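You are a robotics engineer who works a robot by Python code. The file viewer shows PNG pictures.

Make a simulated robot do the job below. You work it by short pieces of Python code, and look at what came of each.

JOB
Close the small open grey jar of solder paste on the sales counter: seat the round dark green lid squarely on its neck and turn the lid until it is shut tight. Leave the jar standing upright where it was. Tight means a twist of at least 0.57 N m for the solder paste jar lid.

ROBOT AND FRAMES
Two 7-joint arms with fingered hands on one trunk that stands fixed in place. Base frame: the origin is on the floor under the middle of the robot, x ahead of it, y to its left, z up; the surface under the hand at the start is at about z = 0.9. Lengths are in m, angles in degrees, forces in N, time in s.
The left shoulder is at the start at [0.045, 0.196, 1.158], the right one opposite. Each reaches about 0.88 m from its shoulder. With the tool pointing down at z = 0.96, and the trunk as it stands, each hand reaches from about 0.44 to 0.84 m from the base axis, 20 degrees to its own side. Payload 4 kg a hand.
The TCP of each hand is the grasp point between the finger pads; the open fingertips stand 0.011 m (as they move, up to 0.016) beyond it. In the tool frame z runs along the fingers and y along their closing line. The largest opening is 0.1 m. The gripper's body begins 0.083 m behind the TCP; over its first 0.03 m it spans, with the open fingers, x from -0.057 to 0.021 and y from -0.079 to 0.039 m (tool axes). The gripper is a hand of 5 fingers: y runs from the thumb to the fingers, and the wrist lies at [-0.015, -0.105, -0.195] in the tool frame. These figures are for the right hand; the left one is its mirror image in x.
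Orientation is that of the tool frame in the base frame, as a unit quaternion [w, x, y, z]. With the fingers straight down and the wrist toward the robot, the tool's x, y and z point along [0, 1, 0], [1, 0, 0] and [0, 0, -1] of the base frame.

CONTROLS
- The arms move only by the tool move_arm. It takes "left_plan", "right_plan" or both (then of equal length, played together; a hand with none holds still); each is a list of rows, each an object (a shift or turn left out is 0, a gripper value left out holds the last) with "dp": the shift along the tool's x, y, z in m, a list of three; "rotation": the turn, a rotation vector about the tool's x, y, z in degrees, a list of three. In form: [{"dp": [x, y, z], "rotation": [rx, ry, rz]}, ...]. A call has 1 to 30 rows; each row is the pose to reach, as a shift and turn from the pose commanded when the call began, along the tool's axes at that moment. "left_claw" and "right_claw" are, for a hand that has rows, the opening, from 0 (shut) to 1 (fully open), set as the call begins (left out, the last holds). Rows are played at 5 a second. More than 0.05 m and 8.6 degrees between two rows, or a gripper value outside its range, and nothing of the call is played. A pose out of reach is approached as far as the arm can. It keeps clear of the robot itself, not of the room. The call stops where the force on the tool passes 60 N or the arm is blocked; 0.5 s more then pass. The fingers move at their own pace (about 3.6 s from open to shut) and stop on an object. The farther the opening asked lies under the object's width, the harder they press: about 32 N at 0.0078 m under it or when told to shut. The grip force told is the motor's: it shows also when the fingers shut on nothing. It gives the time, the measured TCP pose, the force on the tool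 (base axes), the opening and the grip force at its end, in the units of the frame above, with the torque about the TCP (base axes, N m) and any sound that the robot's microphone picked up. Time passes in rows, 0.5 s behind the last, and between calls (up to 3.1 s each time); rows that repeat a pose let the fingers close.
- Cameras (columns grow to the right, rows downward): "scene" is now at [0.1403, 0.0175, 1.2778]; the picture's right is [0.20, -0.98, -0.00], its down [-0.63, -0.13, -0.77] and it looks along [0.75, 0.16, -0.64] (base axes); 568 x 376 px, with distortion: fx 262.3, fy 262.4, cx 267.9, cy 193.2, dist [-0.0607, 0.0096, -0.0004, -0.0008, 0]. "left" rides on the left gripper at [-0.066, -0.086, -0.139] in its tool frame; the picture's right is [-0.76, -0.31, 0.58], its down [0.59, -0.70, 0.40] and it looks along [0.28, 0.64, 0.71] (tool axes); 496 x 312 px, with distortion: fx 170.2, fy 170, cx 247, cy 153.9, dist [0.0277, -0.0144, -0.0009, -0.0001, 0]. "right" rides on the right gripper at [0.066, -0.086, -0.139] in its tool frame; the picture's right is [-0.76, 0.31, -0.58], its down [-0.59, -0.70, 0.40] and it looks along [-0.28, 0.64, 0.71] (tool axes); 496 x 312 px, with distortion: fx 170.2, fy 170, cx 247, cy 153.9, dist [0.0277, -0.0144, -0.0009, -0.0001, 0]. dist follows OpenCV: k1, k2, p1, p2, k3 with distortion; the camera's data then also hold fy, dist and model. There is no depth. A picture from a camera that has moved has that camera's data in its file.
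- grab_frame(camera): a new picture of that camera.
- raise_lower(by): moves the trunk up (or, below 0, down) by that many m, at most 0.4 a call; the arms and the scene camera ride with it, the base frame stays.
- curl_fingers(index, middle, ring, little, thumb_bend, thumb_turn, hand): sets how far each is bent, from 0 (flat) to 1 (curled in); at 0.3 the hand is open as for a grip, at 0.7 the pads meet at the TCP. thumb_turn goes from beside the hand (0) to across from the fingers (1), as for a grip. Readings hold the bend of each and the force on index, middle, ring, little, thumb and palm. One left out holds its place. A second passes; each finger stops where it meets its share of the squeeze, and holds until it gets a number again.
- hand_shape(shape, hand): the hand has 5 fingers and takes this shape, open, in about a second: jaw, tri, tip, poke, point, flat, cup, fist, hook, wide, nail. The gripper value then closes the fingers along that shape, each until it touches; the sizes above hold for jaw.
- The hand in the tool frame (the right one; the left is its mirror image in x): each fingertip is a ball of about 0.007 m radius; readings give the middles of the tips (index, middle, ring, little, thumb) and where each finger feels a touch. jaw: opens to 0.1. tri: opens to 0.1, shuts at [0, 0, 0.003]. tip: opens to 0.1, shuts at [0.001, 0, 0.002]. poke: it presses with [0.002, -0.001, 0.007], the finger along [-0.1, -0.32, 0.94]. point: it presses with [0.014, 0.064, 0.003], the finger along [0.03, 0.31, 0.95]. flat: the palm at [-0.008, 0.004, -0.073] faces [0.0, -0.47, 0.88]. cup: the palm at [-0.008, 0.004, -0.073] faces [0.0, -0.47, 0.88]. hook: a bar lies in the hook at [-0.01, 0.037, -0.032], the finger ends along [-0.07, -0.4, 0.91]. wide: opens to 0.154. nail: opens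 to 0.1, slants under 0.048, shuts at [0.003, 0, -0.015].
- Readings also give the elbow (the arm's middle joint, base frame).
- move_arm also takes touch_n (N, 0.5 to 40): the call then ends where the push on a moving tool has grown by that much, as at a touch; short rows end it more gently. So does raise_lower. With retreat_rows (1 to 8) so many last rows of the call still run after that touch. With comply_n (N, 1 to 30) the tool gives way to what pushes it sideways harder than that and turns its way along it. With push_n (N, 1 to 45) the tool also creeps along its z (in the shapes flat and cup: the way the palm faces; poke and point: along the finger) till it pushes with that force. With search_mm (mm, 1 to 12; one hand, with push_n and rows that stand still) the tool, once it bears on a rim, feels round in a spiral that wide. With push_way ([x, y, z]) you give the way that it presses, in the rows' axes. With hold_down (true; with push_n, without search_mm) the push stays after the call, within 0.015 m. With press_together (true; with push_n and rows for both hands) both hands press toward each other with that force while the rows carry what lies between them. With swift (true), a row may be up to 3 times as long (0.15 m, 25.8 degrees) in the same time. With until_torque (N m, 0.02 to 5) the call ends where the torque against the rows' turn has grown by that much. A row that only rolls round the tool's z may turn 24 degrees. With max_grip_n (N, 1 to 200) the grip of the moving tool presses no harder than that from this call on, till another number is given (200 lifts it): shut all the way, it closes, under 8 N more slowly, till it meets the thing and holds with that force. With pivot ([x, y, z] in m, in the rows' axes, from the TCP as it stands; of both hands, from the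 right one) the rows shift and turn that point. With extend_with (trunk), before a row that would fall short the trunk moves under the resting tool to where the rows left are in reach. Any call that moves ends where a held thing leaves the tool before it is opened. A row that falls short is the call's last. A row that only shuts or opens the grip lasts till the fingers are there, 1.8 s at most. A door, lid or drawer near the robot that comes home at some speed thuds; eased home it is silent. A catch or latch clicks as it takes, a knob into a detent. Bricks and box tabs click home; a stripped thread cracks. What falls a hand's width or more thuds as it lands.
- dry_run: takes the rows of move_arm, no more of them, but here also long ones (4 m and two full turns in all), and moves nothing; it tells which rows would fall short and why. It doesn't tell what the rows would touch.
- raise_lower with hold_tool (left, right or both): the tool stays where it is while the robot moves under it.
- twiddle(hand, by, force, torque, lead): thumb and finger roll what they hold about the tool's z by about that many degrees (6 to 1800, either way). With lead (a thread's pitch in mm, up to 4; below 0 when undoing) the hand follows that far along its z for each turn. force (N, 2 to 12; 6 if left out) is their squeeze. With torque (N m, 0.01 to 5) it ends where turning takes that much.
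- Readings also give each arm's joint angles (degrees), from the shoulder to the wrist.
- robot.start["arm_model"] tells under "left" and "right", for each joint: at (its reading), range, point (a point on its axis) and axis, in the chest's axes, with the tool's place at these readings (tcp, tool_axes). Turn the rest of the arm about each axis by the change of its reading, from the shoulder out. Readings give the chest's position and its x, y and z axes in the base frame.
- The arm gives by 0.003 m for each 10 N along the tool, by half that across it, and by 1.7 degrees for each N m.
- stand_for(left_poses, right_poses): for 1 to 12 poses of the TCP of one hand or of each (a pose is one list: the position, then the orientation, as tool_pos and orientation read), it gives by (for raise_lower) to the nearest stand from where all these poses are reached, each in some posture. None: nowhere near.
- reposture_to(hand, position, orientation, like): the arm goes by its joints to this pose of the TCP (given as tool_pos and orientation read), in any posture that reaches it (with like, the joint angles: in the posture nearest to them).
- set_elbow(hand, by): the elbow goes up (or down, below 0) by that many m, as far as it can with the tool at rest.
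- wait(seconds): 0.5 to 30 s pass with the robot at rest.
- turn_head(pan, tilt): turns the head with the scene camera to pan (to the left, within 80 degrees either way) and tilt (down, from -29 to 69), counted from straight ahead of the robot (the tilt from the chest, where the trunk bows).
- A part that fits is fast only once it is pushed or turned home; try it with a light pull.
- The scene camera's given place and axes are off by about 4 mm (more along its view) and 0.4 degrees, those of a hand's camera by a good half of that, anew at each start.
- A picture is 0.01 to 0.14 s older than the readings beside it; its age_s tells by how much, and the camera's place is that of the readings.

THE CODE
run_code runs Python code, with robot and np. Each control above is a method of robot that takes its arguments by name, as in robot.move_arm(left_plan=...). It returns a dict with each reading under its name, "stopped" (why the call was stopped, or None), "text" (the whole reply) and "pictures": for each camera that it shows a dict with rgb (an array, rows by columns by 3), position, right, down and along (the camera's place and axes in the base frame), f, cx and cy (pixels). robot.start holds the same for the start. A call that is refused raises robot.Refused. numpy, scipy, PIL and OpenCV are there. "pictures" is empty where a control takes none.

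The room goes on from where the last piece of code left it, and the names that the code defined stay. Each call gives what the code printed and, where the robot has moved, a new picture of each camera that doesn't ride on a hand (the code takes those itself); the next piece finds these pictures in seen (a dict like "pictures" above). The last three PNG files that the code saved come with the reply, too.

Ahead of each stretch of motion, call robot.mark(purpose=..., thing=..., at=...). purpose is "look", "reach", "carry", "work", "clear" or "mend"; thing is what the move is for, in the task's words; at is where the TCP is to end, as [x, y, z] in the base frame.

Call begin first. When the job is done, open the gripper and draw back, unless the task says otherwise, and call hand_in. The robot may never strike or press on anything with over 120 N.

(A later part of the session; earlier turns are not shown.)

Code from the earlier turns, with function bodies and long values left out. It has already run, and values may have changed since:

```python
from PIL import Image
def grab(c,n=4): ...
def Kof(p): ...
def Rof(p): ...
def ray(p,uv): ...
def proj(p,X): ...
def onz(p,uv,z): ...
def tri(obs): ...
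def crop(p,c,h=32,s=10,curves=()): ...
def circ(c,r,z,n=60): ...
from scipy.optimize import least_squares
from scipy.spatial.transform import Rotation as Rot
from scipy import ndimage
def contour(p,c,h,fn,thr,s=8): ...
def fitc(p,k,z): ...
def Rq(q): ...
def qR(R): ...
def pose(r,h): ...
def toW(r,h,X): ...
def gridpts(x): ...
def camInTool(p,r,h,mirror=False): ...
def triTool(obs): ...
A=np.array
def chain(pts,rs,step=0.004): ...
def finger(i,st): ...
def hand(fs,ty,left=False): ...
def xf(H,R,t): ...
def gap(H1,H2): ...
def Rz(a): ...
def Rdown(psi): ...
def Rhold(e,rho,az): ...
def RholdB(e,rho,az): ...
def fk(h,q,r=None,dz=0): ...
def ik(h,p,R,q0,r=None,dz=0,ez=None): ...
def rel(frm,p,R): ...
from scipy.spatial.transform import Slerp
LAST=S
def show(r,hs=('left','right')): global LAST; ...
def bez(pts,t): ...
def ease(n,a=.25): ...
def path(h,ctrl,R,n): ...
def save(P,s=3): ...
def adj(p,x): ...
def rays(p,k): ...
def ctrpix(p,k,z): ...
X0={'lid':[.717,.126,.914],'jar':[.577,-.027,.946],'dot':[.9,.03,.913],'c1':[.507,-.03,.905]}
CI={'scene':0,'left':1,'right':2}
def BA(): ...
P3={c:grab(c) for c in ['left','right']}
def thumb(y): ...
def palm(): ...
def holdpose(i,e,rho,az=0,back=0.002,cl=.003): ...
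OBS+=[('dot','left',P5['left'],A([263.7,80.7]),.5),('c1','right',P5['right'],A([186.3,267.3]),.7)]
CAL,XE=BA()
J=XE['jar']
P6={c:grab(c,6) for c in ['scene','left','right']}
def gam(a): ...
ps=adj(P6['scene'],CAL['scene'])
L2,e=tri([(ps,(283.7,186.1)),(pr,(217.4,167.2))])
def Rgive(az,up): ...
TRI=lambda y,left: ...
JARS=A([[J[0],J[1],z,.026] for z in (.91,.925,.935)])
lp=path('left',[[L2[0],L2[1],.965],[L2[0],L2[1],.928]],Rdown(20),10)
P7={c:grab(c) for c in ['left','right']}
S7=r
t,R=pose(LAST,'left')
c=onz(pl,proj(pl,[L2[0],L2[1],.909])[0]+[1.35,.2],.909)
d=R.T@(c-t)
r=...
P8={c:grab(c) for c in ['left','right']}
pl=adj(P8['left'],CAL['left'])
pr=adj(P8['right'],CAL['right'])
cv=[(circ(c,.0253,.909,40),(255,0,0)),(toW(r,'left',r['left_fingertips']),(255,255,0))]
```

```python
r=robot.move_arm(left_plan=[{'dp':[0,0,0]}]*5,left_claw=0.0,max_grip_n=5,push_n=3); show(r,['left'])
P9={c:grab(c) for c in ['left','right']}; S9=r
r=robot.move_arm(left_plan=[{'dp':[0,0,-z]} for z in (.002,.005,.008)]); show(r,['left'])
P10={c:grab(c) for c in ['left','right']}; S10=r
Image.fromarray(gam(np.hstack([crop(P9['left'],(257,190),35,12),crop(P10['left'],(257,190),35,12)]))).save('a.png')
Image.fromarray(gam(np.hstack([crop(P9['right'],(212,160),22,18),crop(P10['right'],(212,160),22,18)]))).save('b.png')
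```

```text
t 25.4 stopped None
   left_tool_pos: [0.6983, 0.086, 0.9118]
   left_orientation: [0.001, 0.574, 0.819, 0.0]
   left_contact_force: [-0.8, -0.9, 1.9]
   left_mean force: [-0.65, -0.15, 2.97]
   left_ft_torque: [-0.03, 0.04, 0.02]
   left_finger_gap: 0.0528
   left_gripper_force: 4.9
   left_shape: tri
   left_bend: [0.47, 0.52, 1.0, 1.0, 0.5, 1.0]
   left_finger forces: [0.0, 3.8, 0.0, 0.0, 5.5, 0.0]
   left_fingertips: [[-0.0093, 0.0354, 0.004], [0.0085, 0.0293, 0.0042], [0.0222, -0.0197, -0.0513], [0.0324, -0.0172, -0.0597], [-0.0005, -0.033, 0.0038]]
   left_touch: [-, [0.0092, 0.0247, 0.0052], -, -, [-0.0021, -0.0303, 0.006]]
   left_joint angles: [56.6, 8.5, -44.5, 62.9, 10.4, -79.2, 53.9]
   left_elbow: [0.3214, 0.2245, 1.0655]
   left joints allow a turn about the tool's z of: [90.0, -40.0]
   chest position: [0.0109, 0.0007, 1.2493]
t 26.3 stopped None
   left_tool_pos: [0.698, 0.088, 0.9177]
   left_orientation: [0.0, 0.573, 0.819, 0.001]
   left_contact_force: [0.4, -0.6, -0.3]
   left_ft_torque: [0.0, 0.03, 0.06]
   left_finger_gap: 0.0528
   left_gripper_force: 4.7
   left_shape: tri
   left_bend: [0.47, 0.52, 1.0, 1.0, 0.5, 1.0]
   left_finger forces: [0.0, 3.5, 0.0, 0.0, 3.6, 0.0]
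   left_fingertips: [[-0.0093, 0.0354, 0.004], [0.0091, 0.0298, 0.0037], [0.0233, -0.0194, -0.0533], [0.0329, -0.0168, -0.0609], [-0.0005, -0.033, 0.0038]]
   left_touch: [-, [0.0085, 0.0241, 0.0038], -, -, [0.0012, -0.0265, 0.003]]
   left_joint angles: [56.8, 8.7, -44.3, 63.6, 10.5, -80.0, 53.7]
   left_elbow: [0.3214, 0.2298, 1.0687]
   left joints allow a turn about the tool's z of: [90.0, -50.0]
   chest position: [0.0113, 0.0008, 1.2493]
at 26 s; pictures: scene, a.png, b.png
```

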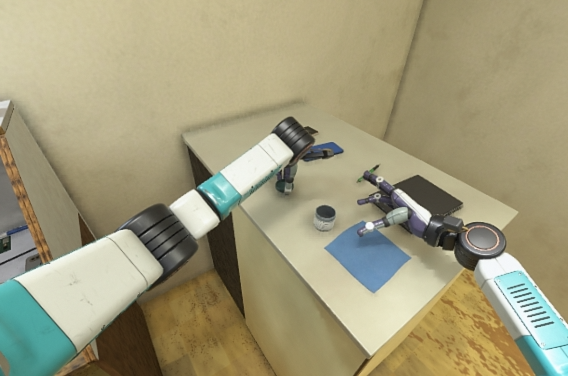

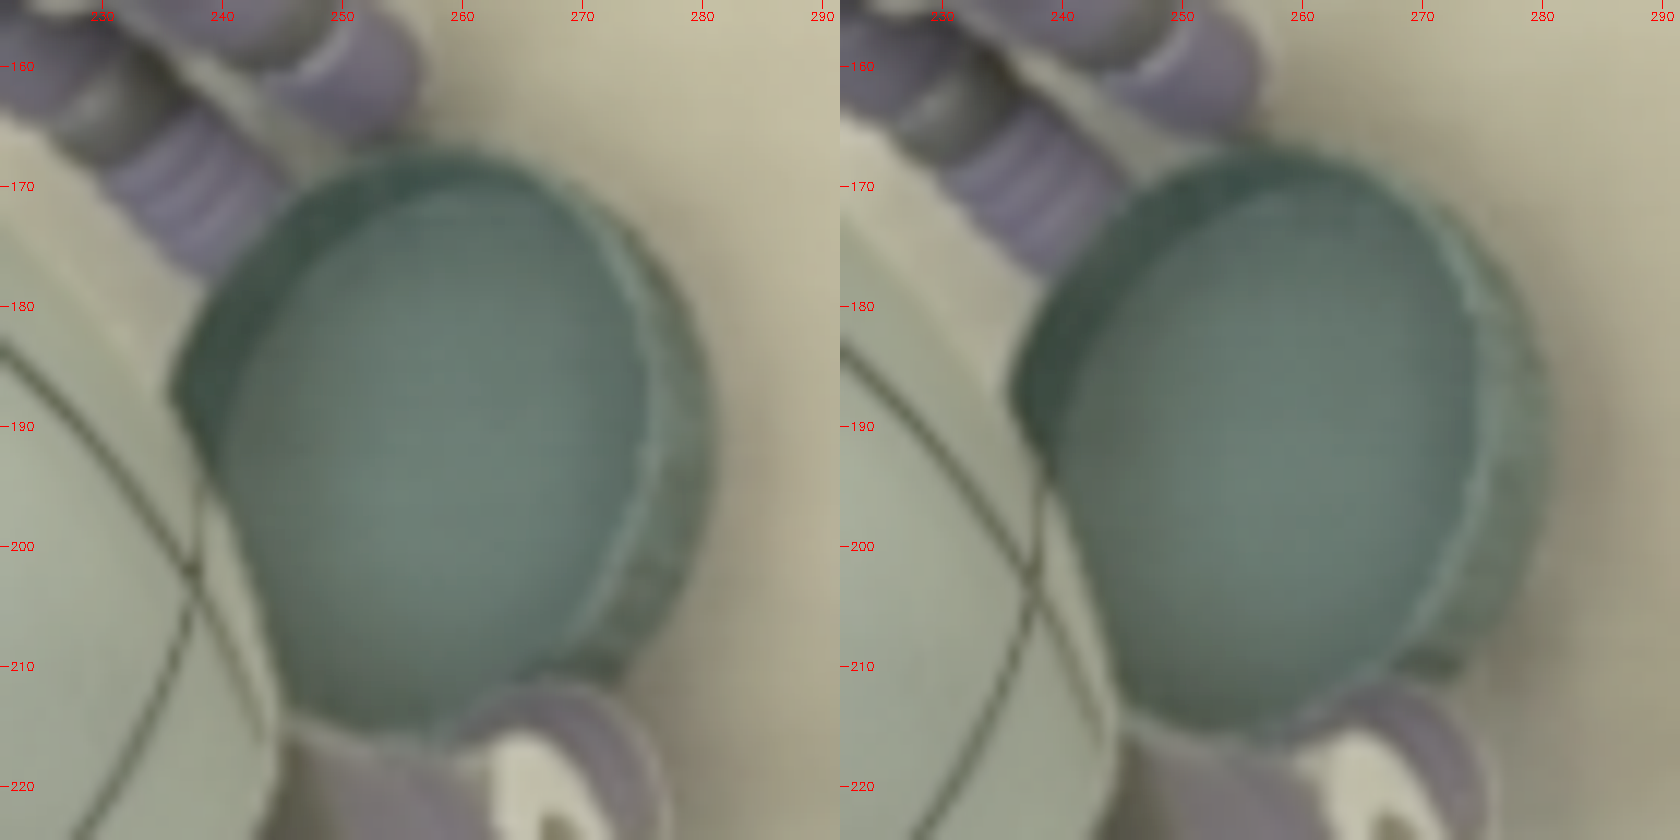

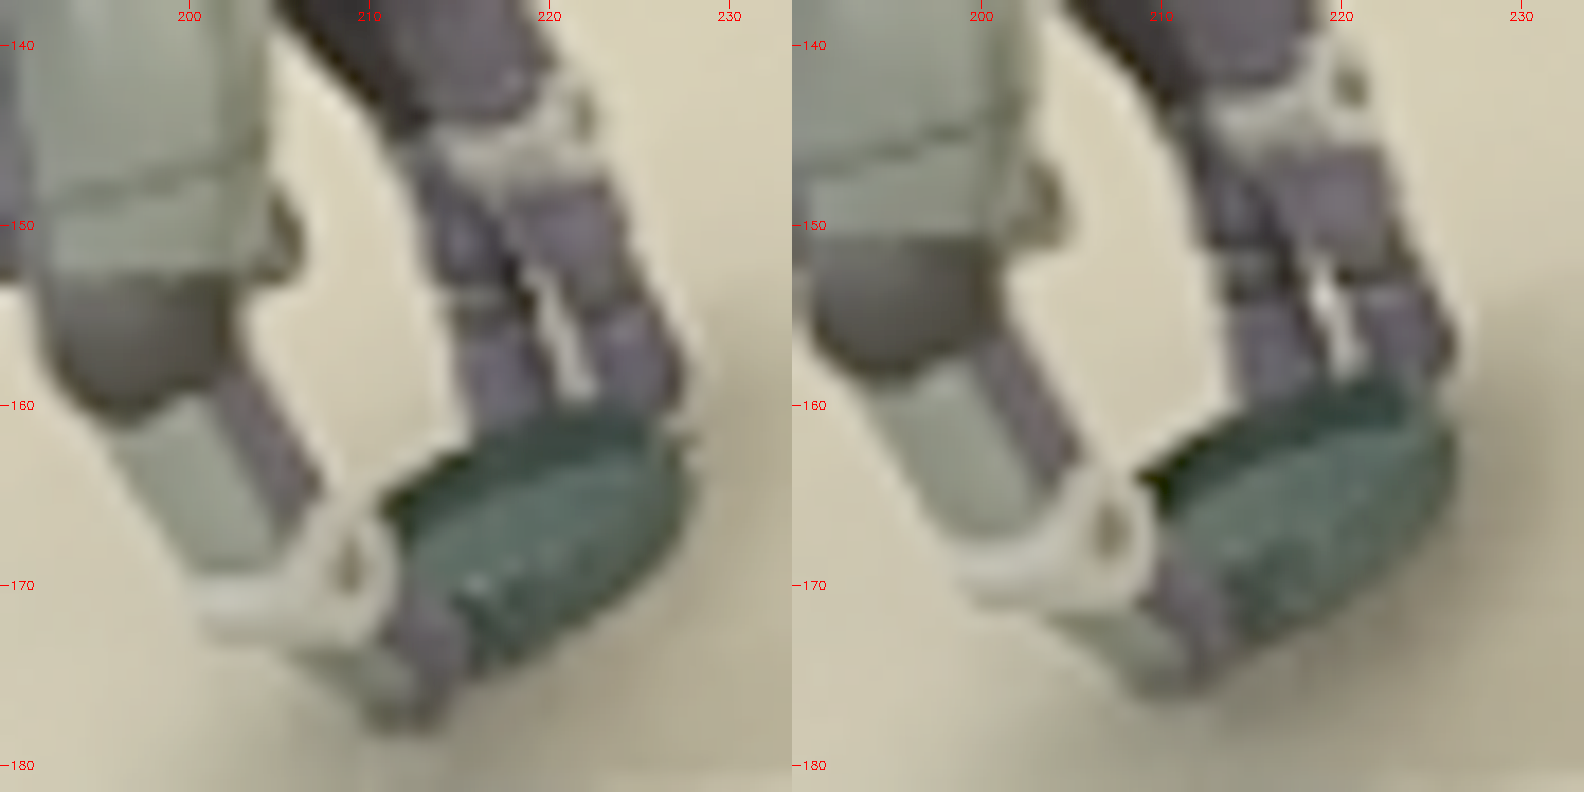

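```python
r=robot.hand_shape(shape='tri',hand='right'); show(r)
P11={c:grab(c) for c in ['left','right']}; S11=r
Image.fromarray(gam(np.hstack([crop(P10['left'],(257,190),35,12),crop(P11['left'],(257,190),35,12)]))).save('a.png')
```

```text
t 27.2 stopped None
   left_tool_pos: [0.6981, 0.0875, 0.9182]
   left_orientation: [0.0, 0.573, 0.819, 0.001]
   left_contact_force: [0.2, 0.7, -0.2]
   left_ft_torque: [0.0, -0.03, 0.0]
   left_finger_gap: 0.0528
   left_gripper_force: 4.5
   left_shape: tri
   left_bend: [0.47, 0.52, 1.0, 1.0, 0.5, 1.0]
   left_finger forces: [0.0, 3.6, 0.0, 0.0, 3.6, 0.1]
   left_fingertips: [[-0.0093, 0.0354, 0.004], [0.0091, 0.0298, 0.0037], [0.0233, -0.0194, -0.0533], [0.0329, -0.0168, -0.0609], [-0.0005, -0.033, 0.0038]]
   left_touch: [-, [0.0088, 0.0232, 0.0042], -, -, [0.001, -0.0274, 0.003]]
   left_joint angles: [56.7, 8.7, -44.3, 63.8, 10.5, -80.2, 53.7]
   left_elbow: [0.3214, 0.2298, 1.0687]
   right_tool_pos: [0.5728, -0.1002, 0.9665]
   right_orientation: [-0.333, 0.506, 0.665, 0.436]
   right_contact_force: [-0.5, -0.3, -1.3]
   right_ft_torque: [-0.01, 0.01, 0.02]
   right_finger_gap: 0.1002
   right_gripper_force: 0.1
   right_shape: tri
   right_bend: [0.29, 0.29, 0.89, 0.91, 0.15, 0.98]
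   right_finger forces: [0.1, 0.1, 0.0, 0.0, 0.0, 0.1]
   right_fingertips: [[0.009, 0.0567, -0.0003], [-0.0089, 0.0593, 0.0042], [-0.0243, -0.0141, -0.0331], [-0.0349, -0.0126, -0.041], [0.0022, -0.0581, 0.0033]]
   right_joint angles: [24.6, 33.9, -23.2, 88.3, 103.9, -39.5, -1.9]
   right_elbow: [0.1698, -0.3761, 0.9894]
   chest position: [0.0113, 0.0008, 1.2493]
at 27 s; pictures: scene, a.png
```

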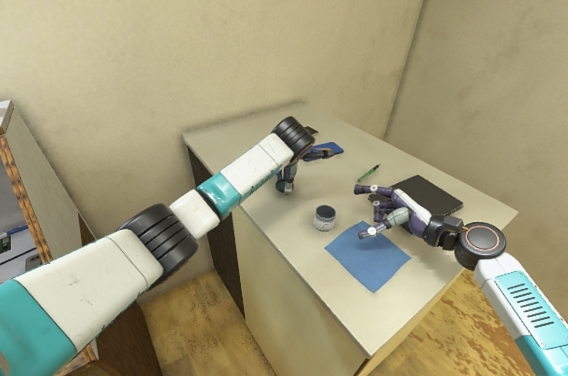

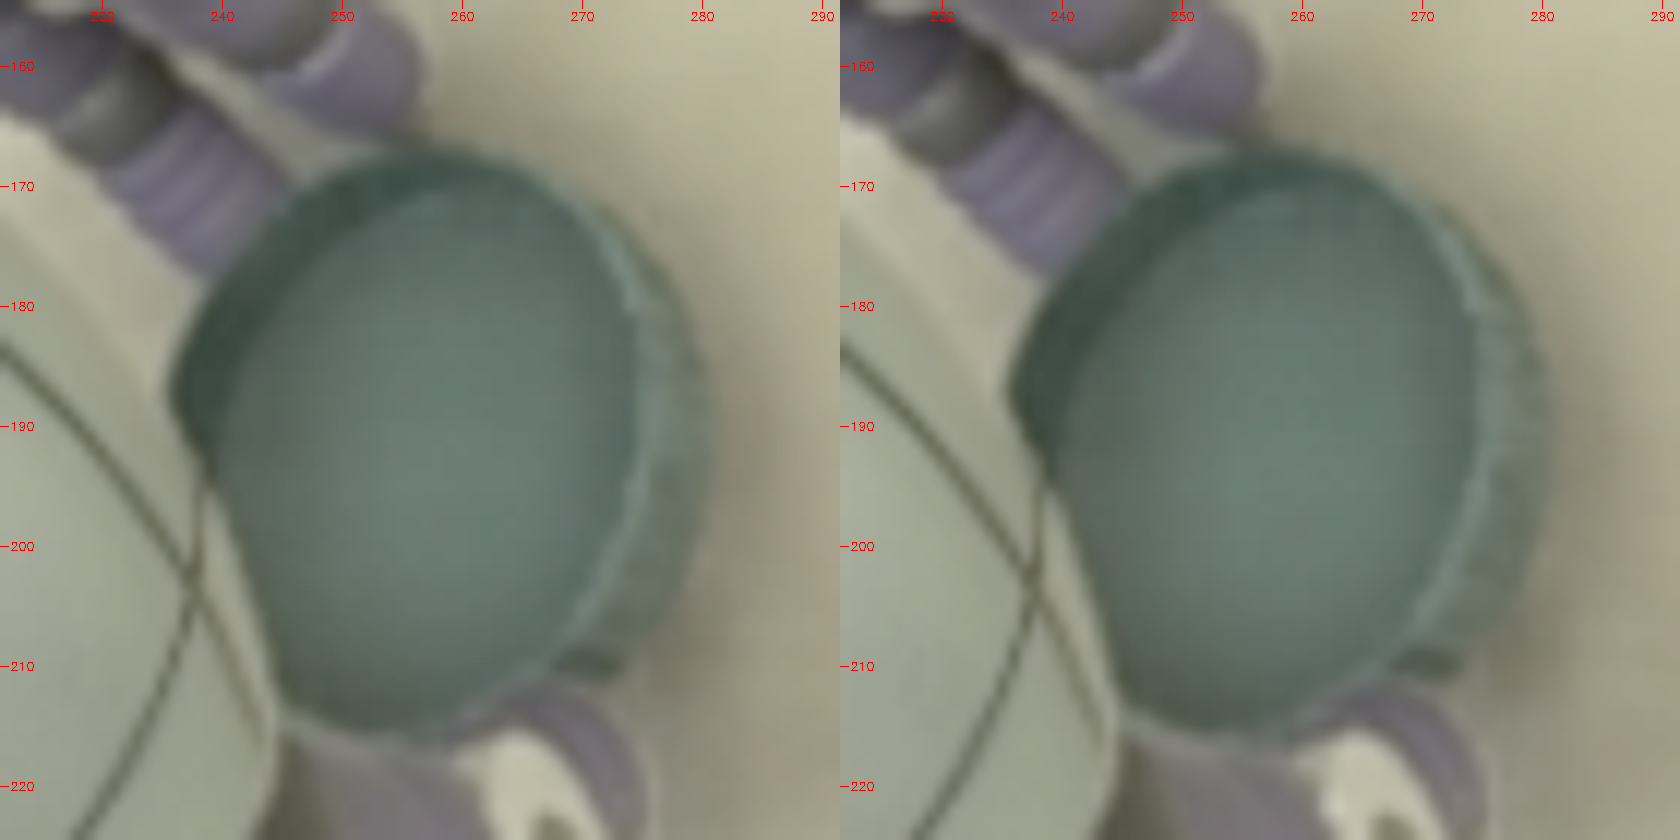

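```python
az,up=-72,28
Rg=Rgive(az,up); pg=A([.655,.045,.998]); Rr=Rhold(up,0,az+180); prr=pg+Rg@A([0,-.002,.011+.032])
tl,Rl0=pose(LAST,'left'); tr,Rr0=pose(LAST,'right')
n=22
lp=path('left',[tl+[0,0,.05],pg],Rg,n); rp=path('right',[tr+[.01,0,.07],prr+Rg[:,2]*.03,prr],Rr,n)
def unrel(frm,row): return frm[0]+frm[1]@A(row['dp']), frm[1]@Rot.from_rotvec(np.radians(row['rotation'])).as_matrix()
for a,b in list(zip(lp,rp))[::3]:
    p1,R1=unrel((tl,Rl0),a);p2,R2=unrel((tr,Rr0),b); H1=xf(TRI(.03,True),R1,p1);H2=xf(TRI(.045,False),R2,p2)
    print((H1[:,2]-H1[:,3]).min().round(3),(H2[:,2]-H2[:,3]).min().round(3),gap(H1,H2).round(3),gap(H1,JARS).round(3),gap(H2,JARS).round(3))
d=robot.dry_run(left_plan=lp,right_plan=rp); print(d['text'])
```

```text
left max step 0.007 8.3
right max step 0.012 1.1
0.907 0.932 0.089 0.093 0.053
0.911 0.948 0.113 0.096 0.06
0.917 0.972 0.139 0.102 0.059
0.924 0.988 0.112 0.105 0.056
0.935 0.994 0.077 0.11 0.057
0.936 0.994 0.054 0.091 0.063
0.931 0.99 0.046 0.072 0.065
0.929 0.988 0.042 0.064 0.065
every row is in reach
left fingertips at the last pose, as now bent (base frame): [[0.67, 0.029, 0.969], [0.652, 0.025, 0.973], [0.616, 0.091, 0.99], [0.606, 0.094, 0.984], [0.652, 0.057, 1.028]]
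right fingertips at the last pose, as now bent (base frame): [[0.72, 0.031, 1.028], [0.723, 0.027, 1.01], [0.666, -0.033, 1.014], [0.67, -0.044, 1.008], [0.61, -0.004, 1.019]]
at 27 s; pictures: scene
```

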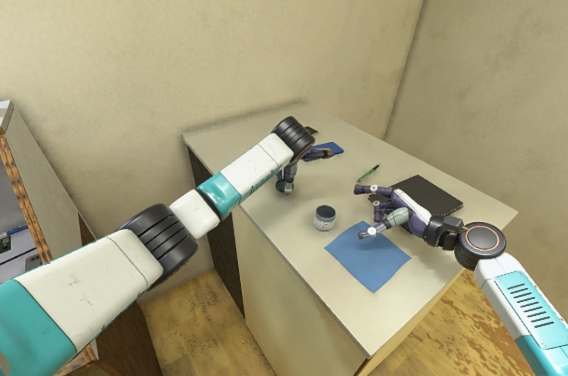

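```python
robot.mark(purpose='mend',thing='dark green lid',at=pg.tolist())
r=robot.move_arm(left_plan=lp,right_plan=rp,right_claw=0.64); show(r)
P12={c:grab(c) for c in ['scene','left','right']}; S12=r
def lidcurves(t,R,c,z0,z1,n=36): return [(t+circ(c,.0253,z0,n)@R.T,(255,0,0)),(t+circ(c,.0253,z1,n)@R.T,(0,0,255))]
t,R=pose(r,'left'); cv=lidcurves(t,R,(0,-.002),.002,.013)+[(toW(r,'right',r['right_fingertips']),(255,255,0)),(toW(r,'left',r['left_fingertips']),(0,255,255))]
Q={c:adj(P12[c],CAL[c]) for c in P12}
Image.fromarray(gam(np.hstack([crop(Q[c],proj(Q[c],t)[0],45,7,cv) for c in Q]))).save('a.png')
```

```text
t 32.1 stopped None
   left_tool_pos: [0.6556, 0.0456, 0.9979]
   left_orientation: [-0.133, 0.08, -0.506, 0.848]
   left_contact_force: [0.2, 0.1, -0.7]
   left_ft_torque: [0.04, 0.01, 0.03]
   left_finger_gap: 0.0515
   left_gripper_force: 5.3
   left_shape: tri
   left_bend: [0.48, 0.52, 1.0, 1.0, 0.5, 1.0]
   left_finger forces: [0.1, 3.9, 0.0, 0.1, 3.9, 0.1]
   left_fingertips: [[-0.0086, 0.0334, 0.0047], [0.0088, 0.0292, 0.0039], [0.0233, -0.0194, -0.0533], [0.0329, -0.0168, -0.0609], [0.0004, -0.0332, 0.0027]]
   left_touch: [-, [0.0077, 0.0244, 0.004], -, -, [0.0013, -0.0271, 0.0031]]
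   left_joint angles: [38.6, -0.7, 12.0, 61.4, 72.8, -83.5, 98.2]
   left_elbow: [0.2597, 0.199, 0.9883]
   right_tool_pos: [0.6664, 0.0098, 1.0176]
   right_orientation: [-0.419, 0.504, 0.693, 0.302]
   right_contact_force: [0.1, 0.0, 0.4]
   right_ft_torque: [-0.04, 0.02, -0.01]
   right_finger_gap: 0.064
   right_gripper_force: 0.1
   right_shape: tri
   right_bend: [0.44, 0.44, 0.93, 0.96, 0.45, 0.99]
   right_finger forces: [0.0, 0.0, 0.0, 0.0, 0.0, 0.0]
   right_fingertips: [[0.009, 0.0387, 0.0038], [-0.0087, 0.0389, 0.0046], [-0.024, -0.0169, -0.0397], [-0.0332, -0.0165, -0.0491], [-0.0003, -0.0397, 0.0033]]
   right_joint angles: [56.7, 17.1, -37.6, 56.7, 96.2, -56.4, 9.8]
   right_elbow: [0.3151, -0.2778, 1.0713]
   left joints allow a turn about the tool's z of: [130.0, -30.0]
   right joints allow a turn about the tool's z of: [80.0, -30.0]
   chest position: [0.0115, 0.0008, 1.2491]
at 32 s; pictures: scene, a.png
```

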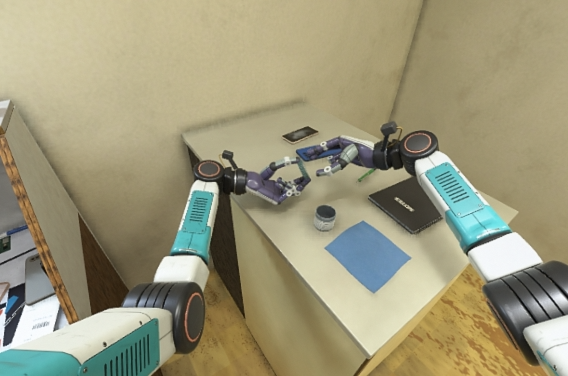

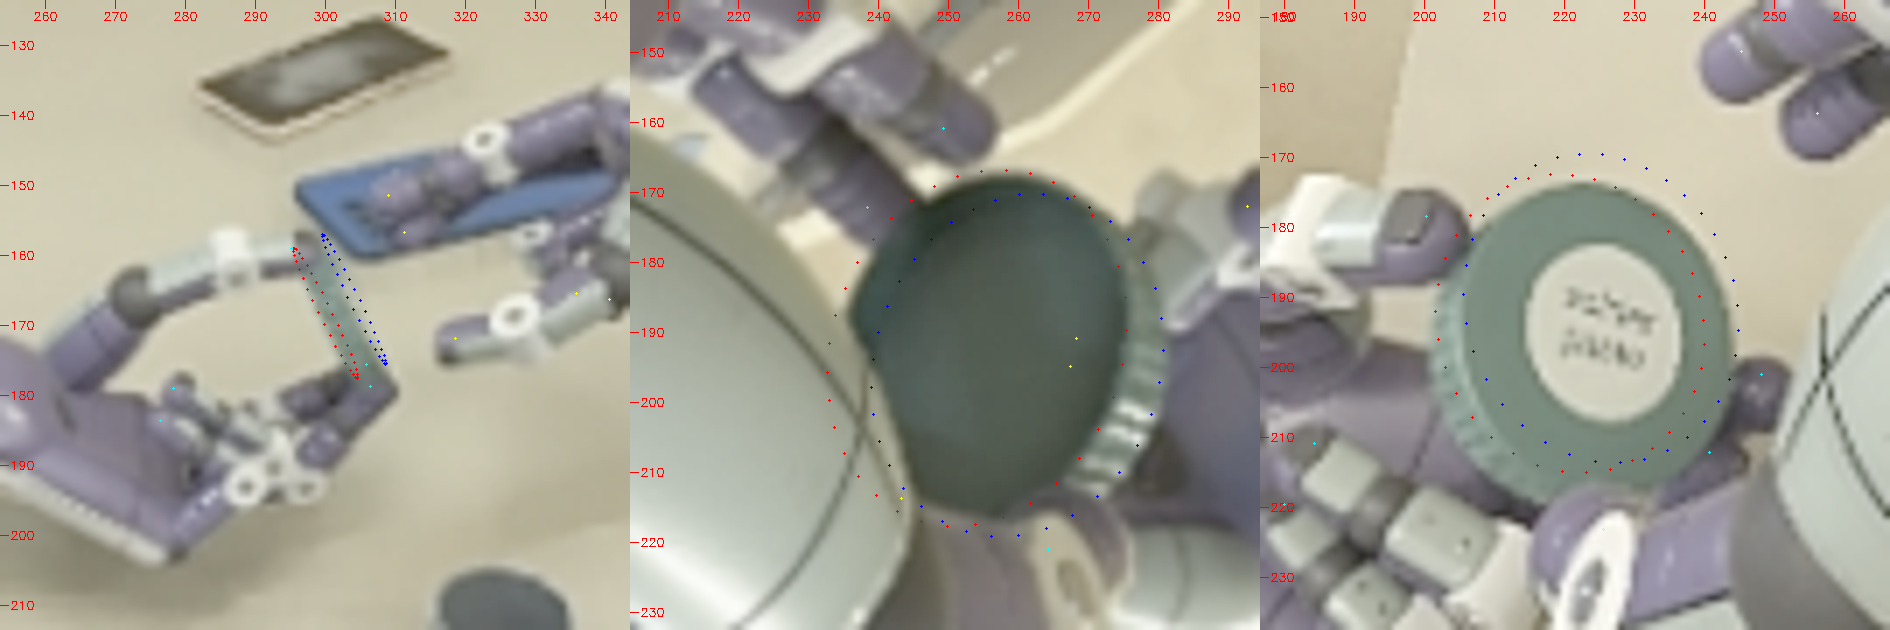

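```python
def BA(verbose=True):
    names=list(X0)
    def f(x):
        res=[]
        for o in OBS:
            n,c,p,u,s=o[:5]
            X=x[18+3*names.index(n):][:3] if isinstance(n,str) else n
            if len(o)>5: X=o[5][0]+o[5][1]@X
            res+=list((proj(adj(p,x[6*CI[c]:][:6]),X)[0]-u)/np.hypot(s,.0005*p['f']/np.linalg.norm(X-p['position'])))
        sg=np.r_[.004,.004,.006,[.007]*3,([.0024]*3+[.004]*3)*2]
        return np.r_[res,x[:18]/sg]
    s=least_squares(f,np.r_[np.zeros(18),np.ravel([X0[n] for n in names])],x_scale=.001)
    sd=np.sqrt(np.diag(np.linalg.inv(s.jac.T@s.jac)))
    print('res',s.fun.round(1))
    for c in CI: print(c,(s.x[6*CI[c]:][:3]*1000).round(1),np.degrees(s.x[6*CI[c]+3:][:3]).round(2))
    out={}
    for i,n in enumerate(names): out[n]=s.x[18+3*i:][:3]; print(n,out[n].round(4),sd[18+3*i:][:3].round(4))
    return {c:s.x[6*CI[c]:][:6] for c in CI},out
def inframe(p,t,R):
    q=dict(p); q['position']=R.T@(p['position']-t)
    for k in ('right','down','along'): q[k]=R.T@p[k]
    return q
tr,Rr_=pose(S12,'right'); tl,Rl_=pose(S12,'left')
pt=inframe(P12['right'],tr,Rr_); k=contour(pt,(225.5,195),24,lambda a:ndimage.gaussian_filter(a[...,0],2),125); o=ctrpix(pt,k,.03); print(o)
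X0['lidh']=tl+Rl_@[0,-.002,.013]
OBS.append(('lidh','right',P12['right'],o[0],.2))
OBS.append(('lidh','left',P12['left'],proj(Q['left'],X0['lidh'])[0]+[.3,-.3],.5))
OBS.append(('lidh','scene',P12['scene'],A([304.4,166.6]),.6))
TL=toW(S12,'left',S12['left_fingertips']);TR=toW(S12,'right',S12['right_fingertips'])
OBS+=[(TL[4],'right',P12['right'],A([199.5,181]),1.),(TL[1],'right',P12['right'],A([246.8,204]),1.),(TR[0],'right',P12['right'],A([245.2,156.6]),1.),(TR[1],'right',P12['right'],A([256.3,164.8]),1.),
 (TR[0],'scene',P12['scene'],A([309.3,151.7]),1.),(TR[4],'scene',P12['scene'],A([319,172.2]),1.),(TL[0],'left',P12['left'],A([251.2,160.2]),1.)]
T7=toW(S7,'left',S7['left_fingertips'])
OBS+=[(T7[0],'left',P7['left'],A([250.3,158.2]),1.),(T7[1],'left',P7['left'],A([238.5,167.6]),1.),(T7[0],'right',P7['right'],A([223,152.3]),.7),(T7[1],'right',P7['right'],A([217,153.9]),.7)]
CAL,XE=BA()
print('in right',Rr_.T@(XE['lidh']-tr),'in left',Rl_.T@(XE['lidh']-tl))
pt=inframe(adj(P12['right'],CAL['right']),tr,Rr_)
for z in (.027,.029,.031): print(z,fitc(pt,k,z))
def fit3(p,k,x0,r=None):
    d=rays(p,k); o=p['position']
    def f(x):
        n=Rot.from_rotvec([x[3],x[4],0]).apply([0,0,1]); X=o+d*(((x[:3]-o)@n)/(d@n))[:,None]
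        return np.r_[(np.linalg.norm(X-x[:3],axis=1)-x[5])*1e4,(x[2]-x0[2])*1e5 if r is None else (x[5]-r)*1e6]
    s=least_squares(f,np.r_[x0,0,0,.014],x_scale=[.001]*3+[.01,.01,.001]); return s.x[:3].round(4),np.degrees(s.x[3:5]).round(1),s.x[5].round(5),np.std(s.fun).round(2)
print(fit3(pt,k,[0,0,.029]))
```

```text
(array([226.07762275, 194.65614787]), np.float64(0.013989689732347122), np.float64(0.0001123574096043563))
res [-0.2 -0.3 -0.4 -0.1 -0.2  0.2  0.2  0.4  0.  -0.1  0.1  0.7  0.1 -0.3  0.2 -0.1 -0.2  0.2  0.6  0.4 -0.2 -0.2 -0.3  0.5  0.2  0.1  1.2  1.3  0.9 -0.5  0.3 -1.6 -0.3 -0.2 -0.6 -0.7 -0.3  0.3  0.1
 -0.   0.1  0.1 -0.2  1.3  0.1  0.1  0.2  0.3  0.7 -0.8 -0.3  0.4 -0.2 -0.6 -0.3 -1.1 -0.9  0.6 -0.  -0.5 -0.7  0.3  0.7 -1.8 -1.9  0.9  0.4  1.7  1.7 -1.9 -4.9  7.9  0.8 -1.   0.4 -0.6  0.3 -0.1
  0.3 -0.2  0.   0.2  0.2 -0.7  0.7 -1.   0.8 -0.2  0.8  0.1 -0.1  0.9 -0.4  0.4 -0.1 -0.4 -1.  -0.3  0.9 -0.1  0.1 -1.3  0.   0.3 -1.2 -0.1 -0.6  0.3]
scene [-0.3  3.6 -2.5] [ 0.17 -0.03 -0.16]
left [-2.4 -0.6  2.2] [-0.03  0.02 -0.29]
right [ 0.   0.8 -2.9] [-0.03 -0.14  0.07]
lid [0.7199 0.1283 0.9103] [0.0007 0.0007 0.0008]
jar [ 0.5772 -0.0258  0.9431] [0.0006 0.0006 0.0007]
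dot [0.9002 0.026  0.9077] [0.002  0.0007 0.0015]
c1 [ 0.5044 -0.0311  0.8993] [0.0007 0.001  0.0012]
lidh [0.6556 0.0355 1.0045] [0.0006 0.001  0.0007]
in right [ 0.00140786 -0.00226616  0.03074337] in left [ 0.00312837 -0.00126685  0.01153791]
0.027 (array([ 0.00274566, -0.00523852]), np.float64(0.013922683317443696), np.float64(0.00011506790044809003))
0.029 (array([ 0.001988  , -0.00424676]), np.float64(0.014089113023910017), np.float64(0.00011644340518798917))
0.031 (array([ 0.00123034, -0.003255  ]), np.float64(0.014255542730376358), np.float64(0.00011781890992789023))
(array([ 0.002 , -0.0043,  0.029 ]), array([-0.9, -0.5]), np.float64(0.01401), np.float64(1.02))
at 32 s; pictures: none, as the robot has not moved
```

```python
i=[j for j,o in enumerate(OBS) if not isinstance(o[0],str) and np.allclose(o[3],[246.8,204])][0]
OBS[i]=(TL[0],)+OBS[i][1:]
CAL,XE=BA()
print('in right',Rr_.T@(XE['lidh']-tr),'in left',Rl_.T@(XE['lidh']-tl))
pt=inframe(adj(P12['right'],CAL['right']),tr,Rr_)
print(fit3(pt,k,[0,0,.029],r=.0141))
pl=adj(P3['left'],CAL['left']); k3=contour(pl,(253,188),24,lambda a:ndimage.gaussian_filter(a[...,0],2),108); print(fit3(pl,k3,XE['lid']))
print('rel rot',np.degrees(Rot.from_matrix(Rr_.T@Rl_@Rg.T@Rr).as_rotvec()))
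```

```text
res [-0.1 -0.4 -0.2 -0.2 -0.1  0.2  0.1  0.3 -0.  -0.1  0.   0.6  0.1 -0.2  0.2 -0.1 -0.1  0.2  0.5  0.3 -0.2 -0.3 -0.4  0.5  0.3  0.1  1.1  1.3  1.  -0.1  0.  -1.1 -0.3 -0.2 -0.4 -0.5 -0.4  0.   0.2
 -0.1  0.   0.2 -0.   1.6  0.1 -0.1  0.5 -0.1  0.5 -0.6 -0.3  0.2 -0.5 -0.8 -0.2 -1.5 -1.1  1.  -0.2 -0.7 -0.9  0.6  0.5 -1.  -0.8  0.7 -0.   1.7  0.4 -0.5  1.1 -1.  -0.1  0.1 -0.3  0.7  0.   0.2
 -0.   0.2 -0.5  1.  -0.3  0.1  0.1 -0.2  0.3  0.4  0.3  0.7  0.2  0.6 -0.1  0.5 -0.1 -0.1 -0.8 -0.6  1.4 -0.2 -0.1 -0.5  0.6 -0.4 -0.4  0.2 -0.1  0.8]
scene [ 0.8  2.2 -0.5] [ 0.2  -0.03 -0.05]
left [-2.  -1.5  3.4] [-0.05 -0.03 -0.11]
right [ 1.5 -0.9 -1.1] [ 0.04 -0.03  0.19]
lid [0.721  0.1274 0.9105] [0.0007 0.0007 0.0008]
jar [ 0.5789 -0.0266  0.9436] [0.0006 0.0006 0.0007]
dot [0.9008 0.0257 0.9081] [0.002  0.0007 0.0015]
c1 [ 0.5065 -0.0319  0.8998] [0.0007 0.001  0.0012]
lidh [0.6575 0.0356 1.0042] [0.0006 0.001  0.0007]
in right [ 0.00090057 -0.00039207  0.03040306] in left [ 0.0012531  -0.00075546  0.01186531]
(array([ 0.001 , -0.0012,  0.0301]), array([-0.7, -0.5]), np.float64(0.0141), np.float64(1.02))
(array([0.7204, 0.1271, 0.9105]), array([0.2, 0.3]), np.float64(0.01408), np.float64(0.99))
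rel rot [-0.25901562 -0.49964008 -0.03653927]
at 32 s; pictures: none, as the robot has not moved
```

```python
d=A([.001,-.0008,.0314])
robot.mark(purpose='mend',thing='dark green lid',at=(tr+Rr_@d).tolist())
rp=[{'dp':(d*s).tolist(),'rotation':[-.4*s,-.5*s,0]} for s in ease(6)]
print(robot.dry_run(right_plan=rp)['text'])
r=robot.move_arm(right_plan=rp,right_claw=.58); show(r)
P13={c:grab(c) for c in ['scene','left','right']}; S13=r
def labelpose(p,r,h,guess,thr=None):
    t,R=pose(r,h); pt=inframe(adj(p,CAL[h]),t,R); u=proj(pt,guess)[0]
    if thr is None:
        sub=p['rgb'][int(u[1])-9:int(u[1])+10,int(u[0])-9:int(u[0])+10,0]; thr=np.percentile(sub,75)*.69
    k=contour(pt,u,26,lambda a:ndimage.grey_closing(ndimage.gaussian_filter(a[...,0],2),size=25),thr)
    return fit3(pt,k,guess,r=.01408)
print(labelpose(P13['right'],r,'right',[0,0,-.001]))
t,R=pose(r,'right'); cv=lidcurves(t,R,(0,0),-.0012,.0096)+[(toW(r,'right',r['right_fingertips']),(255,255,0)),(toW(r,'left',r['left_fingertips']),(0,255,255))]
Q={c:adj(P13[c],CAL[c]) for c in P13}
Image.fromarray(gam(np.hstack([crop(Q[c],proj(Q[c],t)[0],40,8,cv) for c in Q]))).save('a.png')
```

```text
every row is in reach
right fingertips at the last pose, as now bent (base frame): [[0.692, 0.056, 1.012], [0.694, 0.048, 0.996], [0.655, -0.013, 1.004], [0.66, -0.024, 1.0], [0.618, 0.027, 1.004]]
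t 33.9 stopped None
   left_tool_pos: [0.6555, 0.0459, 0.998]
   left_orientation: [-0.134, 0.08, -0.506, 0.848]
   left_contact_force: [0.5, 0.0, 0.2]
   left_ft_torque: [0.0, 0.04, -0.03]
   left_finger_gap: 0.0515
   left_gripper_force: 4.7
   left_shape: tri
   left_bend: [0.48, 0.52, 1.0, 1.0, 0.5, 1.0]
   left_finger forces: [0.0, 3.9, 0.0, 0.0, 3.8, 0.0]
   left_fingertips: [[-0.0086, 0.0334, 0.0047], [0.0088, 0.0292, 0.0039], [0.0233, -0.0194, -0.0533], [0.0329, -0.0168, -0.0609], [0.0004, -0.0332, 0.0027]]
   left_touch: [-, [0.0083, 0.0244, 0.0038], -, -, [0.0009, -0.0272, 0.0031]]
   left_joint angles: [38.6, -0.6, 12.0, 61.4, 72.7, -83.6, 98.1]
   left_elbow: [0.2597, 0.199, 0.9883]
   right_tool_pos: [0.6578, 0.0347, 1.0048]
   right_orientation: [-0.413, 0.507, 0.693, 0.304]
   right_contact_force: [-0.3, -0.4, 0.3]
   right_ft_torque: [0.01, -0.02, -0.01]
   right_finger_gap: 0.0594
   right_gripper_force: 0.1
   right_shape: tri
   right_bend: [0.46, 0.47, 0.94, 0.96, 0.48, 1.0]
   right_finger forces: [0.0, 0.1, 0.0, 0.0, 0.0, 0.1]
   right_fingertips: [[0.0089, 0.0364, 0.004], [-0.0094, 0.0361, 0.0038], [-0.0243, -0.0169, -0.0401], [-0.0332, -0.0165, -0.0491], [0.0002, -0.037, 0.0028]]
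   right_joint angles: [54.5, 16.0, -39.1, 59.9, 93.3, -52.8, 12.3]
   right_elbow: [0.3102, -0.2723, 1.0626]
   right joints allow a turn about the tool's z of: [90.0, -40.0]
   chest position: [0.0113, 0.0008, 1.2491]
(array([ 0.0302, -0.0389, -0.066 ]), array([-42.9, -71.2]), np.float64(0.01407), np.float64(42.64))
at 34 s; pictures: scene, a.png
```

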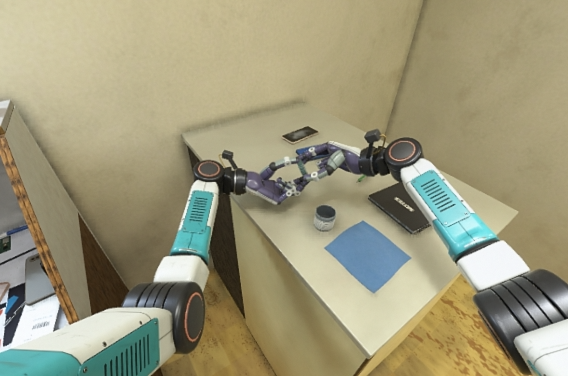

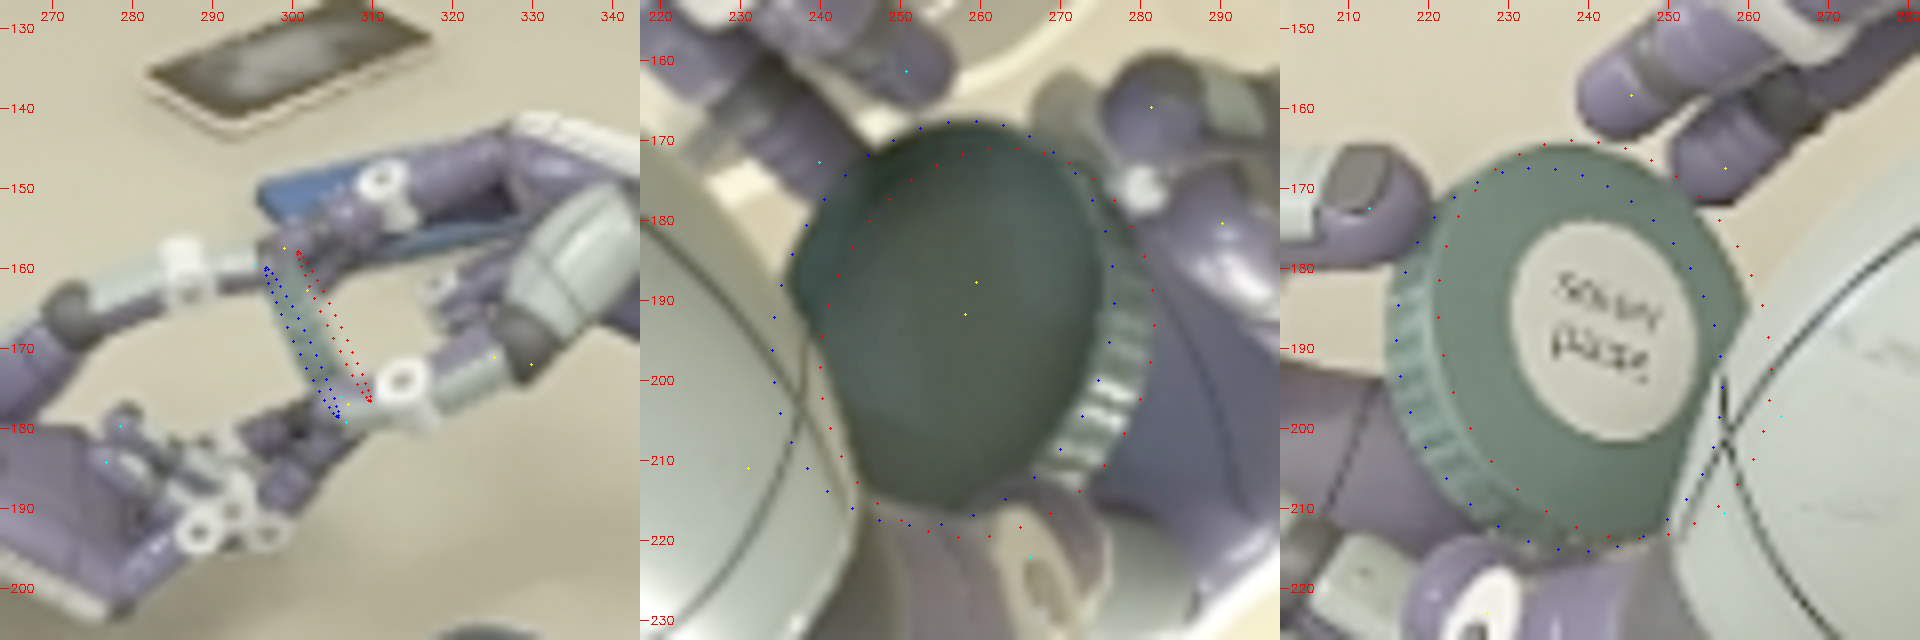

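```python
def labelpose(p,r,h,guess,thr=None):
    t,R=pose(r,h); pt=inframe(adj(p,CAL[h]),t,R); u=proj(pt,guess)[0]
    if thr is None:
        sub=p['rgb'][int(u[1])-9:int(u[1])+10,int(u[0])-9:int(u[0])+10,0]; thr=np.percentile(sub,75)*.69
    k=contour(pt,u,26,lambda a:ndimage.gaussian_filter(a[...,0],2),thr)
    return fit3(pt,k,guess,r=.01408)
print(labelpose(P13['right'],S13,'right',[0,0,-.001]))
r=robot.move_arm(right_plan=[{'dp':[0.0003,0,.0012]}]*4,right_claw=0,max_grip_n=7); show(r)
P14={c:grab(c) for c in ['scene','left','right']}; S14=r
print(labelpose(P14['right'],r,'right',[0,0,-.001]))
t,R=pose(r,'right'); cv=lidcurves(t,R,(0,0),-.0012,.0096)+[(toW(r,'right',r['right_fingertips']),(255,255,0)),(toW(r,'left',r['left_fingertips']),(0,255,255))]
Q={c:adj(P14[c],CAL[c]) for c in P14}
Image.fromarray(gam(np.hstack([crop(Q[c],proj(Q[c],t)[0],40,8,cv) for c in Q]))).save('a.png')
```

```text
(array([-0.0001,  0.0012,  0.0021]), array([-0.8, -0.4]), np.float64(0.01408), np.float64(0.98))
t 34.9 stopped None
   left_tool_pos: [0.6554, 0.0459, 0.9979]
   left_orientation: [-0.134, 0.08, -0.506, 0.848]
   left_contact_force: [-0.5, 0.7, 0.1]
   left_mean force: [-0.37, 0.13, -0.36]
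   left_ft_torque: [-0.02, 0.0, -0.05]
   left_finger_gap: 0.0515
   left_gripper_force: 5.1
   left_shape: tri
   left_bend: [0.48, 0.52, 1.0, 1.0, 0.5, 1.0]
   left_finger forces: [0.1, 3.8, 0.0, 0.0, 4.1, 0.1]
   left_fingertips: [[-0.0086, 0.0334, 0.0047], [0.0088, 0.0292, 0.0039], [0.0233, -0.0194, -0.0533], [0.0329, -0.0168, -0.0609], [0.0004, -0.0332, 0.0027]]
   left_touch: [-, [0.008, 0.023, 0.0041], -, -, [0.0009, -0.0266, 0.0028]]
   left_joint angles: [38.6, -0.6, 12.0, 61.4, 72.7, -83.6, 98.1]
   left_elbow: [0.2597, 0.199, 0.9883]
   right_tool_pos: [0.6574, 0.0377, 1.004]
   right_orientation: [-0.413, 0.507, 0.693, 0.304]
   right_contact_force: [0.5, -0.4, 1.0]
   right_mean force: [0.35, -0.21, -0.2]
   right_ft_torque: [0.01, -0.02, 0.02]
   right_finger_gap: 0.0554
   right_gripper_force: 0.0
   right_shape: tri
   right_bend: [0.48, 0.5, 0.94, 0.96, 0.48, 1.0]
   right_finger forces: [0.0, 0.2, 0.1, 0.0, 0.0, 0.0]
   right_fingertips: [[0.0084, 0.0345, 0.0041], [-0.0085, 0.032, 0.0041], [-0.0243, -0.0169, -0.0401], [-0.0332, -0.0165, -0.0491], [0.001, -0.0358, 0.0021]]
   right_joint angles: [54.4, 15.9, -39.1, 60.0, 93.1, -52.6, 12.4]
   right_elbow: [0.3113, -0.2698, 1.0622]
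   right joints allow a turn about the tool's z of: [90.0, -40.0]
   chest position: [0.0113, 0.0008, 1.2491]
(array([-0.0004,  0.0006, -0.0012]), array([ 1. , -0.1]), np.float64(0.01408), np.float64(0.93))
at 35 s; pictures: scene, a.png
```

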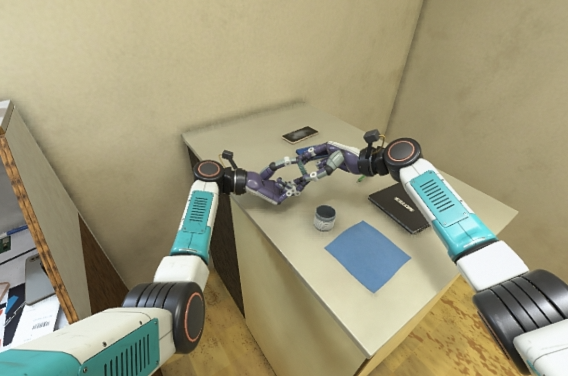

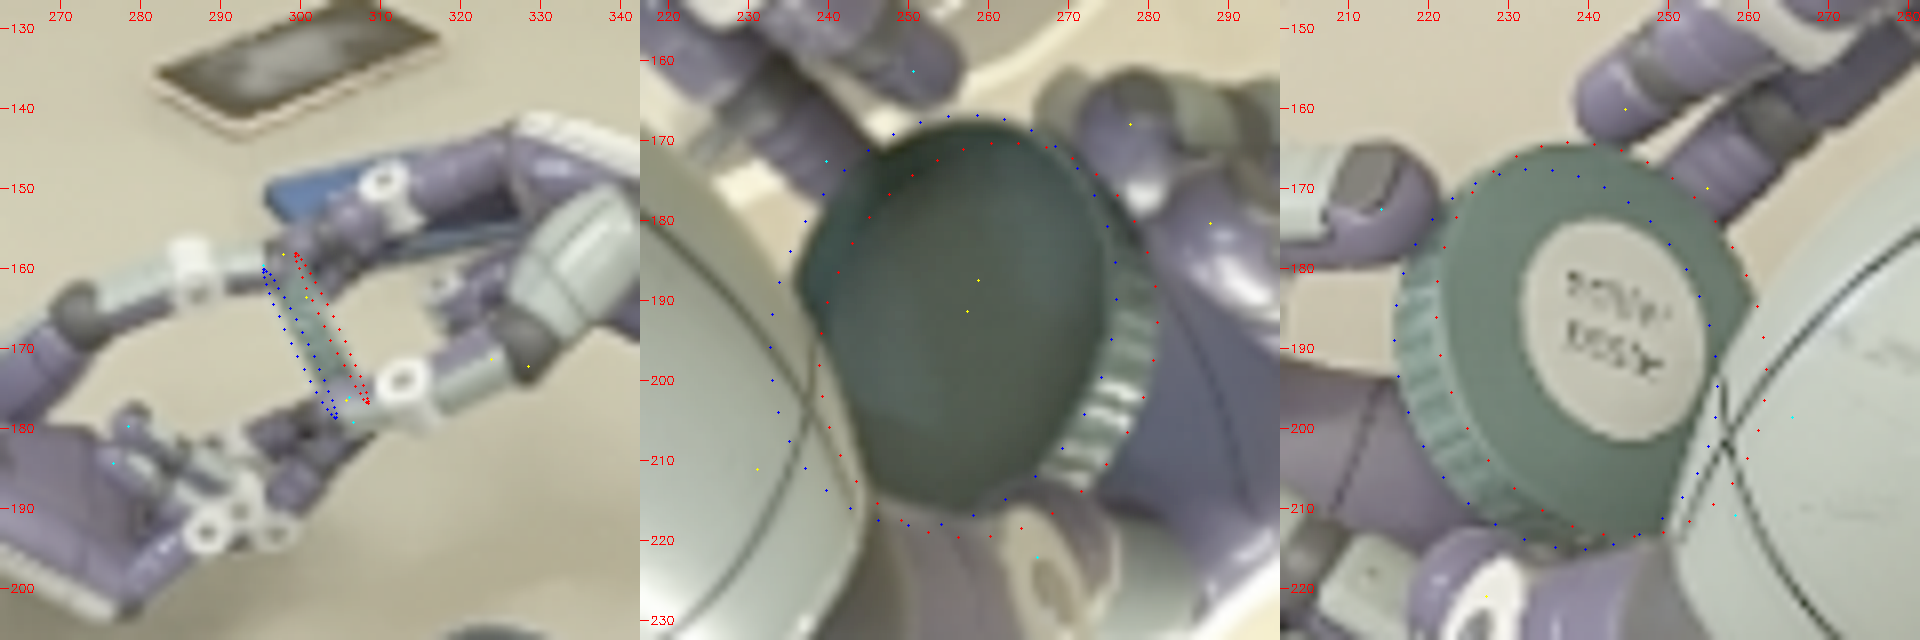

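```python
r=robot.wait(seconds=1.0); show(r)
P14={c:grab(c) for c in ['scene','left','right']}; S14=r
print(labelpose(P14['right'],r,'right',[0,0,-.001]))
t,R=pose(r,'right'); cv=lidcurves(t,R,(0,0),-.0012,.0096)+[(toW(r,'right',r['right_fingertips']),(255,255,0)),(toW(r,'left',r['left_fingertips']),(0,255,255))]
Q={c:adj(P14[c],CAL[c]) for c in P14}
Image.fromarray(gam(np.hstack([crop(Q[c],proj(Q[c],t)[0],40,8,cv) for c in Q]))).save('a.png')
```

```text
t 36.5 stopped None
   left_tool_pos: [0.6555, 0.0459, 0.9981]
   left_orientation: [-0.134, 0.08, -0.506, 0.848]
   left_contact_force: [-0.1, -0.4, 0.4]
   left_mean force: [0.82, 0.42, 0.3]
   left_ft_torque: [0.0, 0.02, 0.0]
   left_finger_gap: 0.0515
   left_gripper_force: 5.1
   left_shape: tri
   left_bend: [0.48, 0.52, 1.0, 1.0, 0.5, 1.0]
   left_finger forces: [0.1, 3.5, 0.0, 0.0, 4.1, 0.0]
   left_fingertips: [[-0.0086, 0.0334, 0.0047], [0.0088, 0.0292, 0.0039], [0.0233, -0.0194, -0.0533], [0.0329, -0.0168, -0.0609], [0.0, -0.0327, 0.0031]]
   left_touch: [-, [0.0082, 0.0237, 0.0038], -, -, [0.0003, -0.0268, 0.0028]]
   left_joint angles: [38.6, -0.6, 12.0, 61.4, 72.7, -83.6, 98.1]
   left_elbow: [0.2597, 0.199, 0.9883]
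   right_tool_pos: [0.6574, 0.0375, 1.0038]
   right_orientation: [-0.413, 0.507, 0.693, 0.304]
   right_contact_force: [-0.4, -0.5, 0.0]
   right_mean force: [-0.52, -0.11, 0.11]
   right_ft_torque: [-0.01, 0.0, -0.02]
   right_finger_gap: 0.0512
   right_gripper_force: 7.8
   right_shape: tri
   right_bend: [0.49, 0.51, 1.0, 1.0, 0.51, 1.0]
   right_finger forces: [0.5, 3.9, 0.0, 0.0, 4.7, 0.0]
   right_fingertips: [[0.0085, 0.0315, 0.004], [-0.0089, 0.0308, 0.0041], [-0.023, -0.0201, -0.0521], [-0.0323, -0.018, -0.0608], [-0.0006, -0.0307, 0.0032]]
   right_touch: [[0.0078, 0.0269, 0.0028], [-0.0065, 0.0255, 0.0042], -, -, [0.0014, -0.0257, 0.0035]]
   right_joint angles: [54.4, 15.9, -39.1, 60.0, 93.1, -52.6, 12.4]
   right_elbow: [0.314, -0.273, 1.0628]
   chest position: [0.0113, 0.0008, 1.2491]
(array([-0.0003,  0.0016, -0.0008]), array([ 0.9, -0.1]), np.float64(0.01408), np.float64(1.13))
at 36 s; pictures: scene, a.png
```

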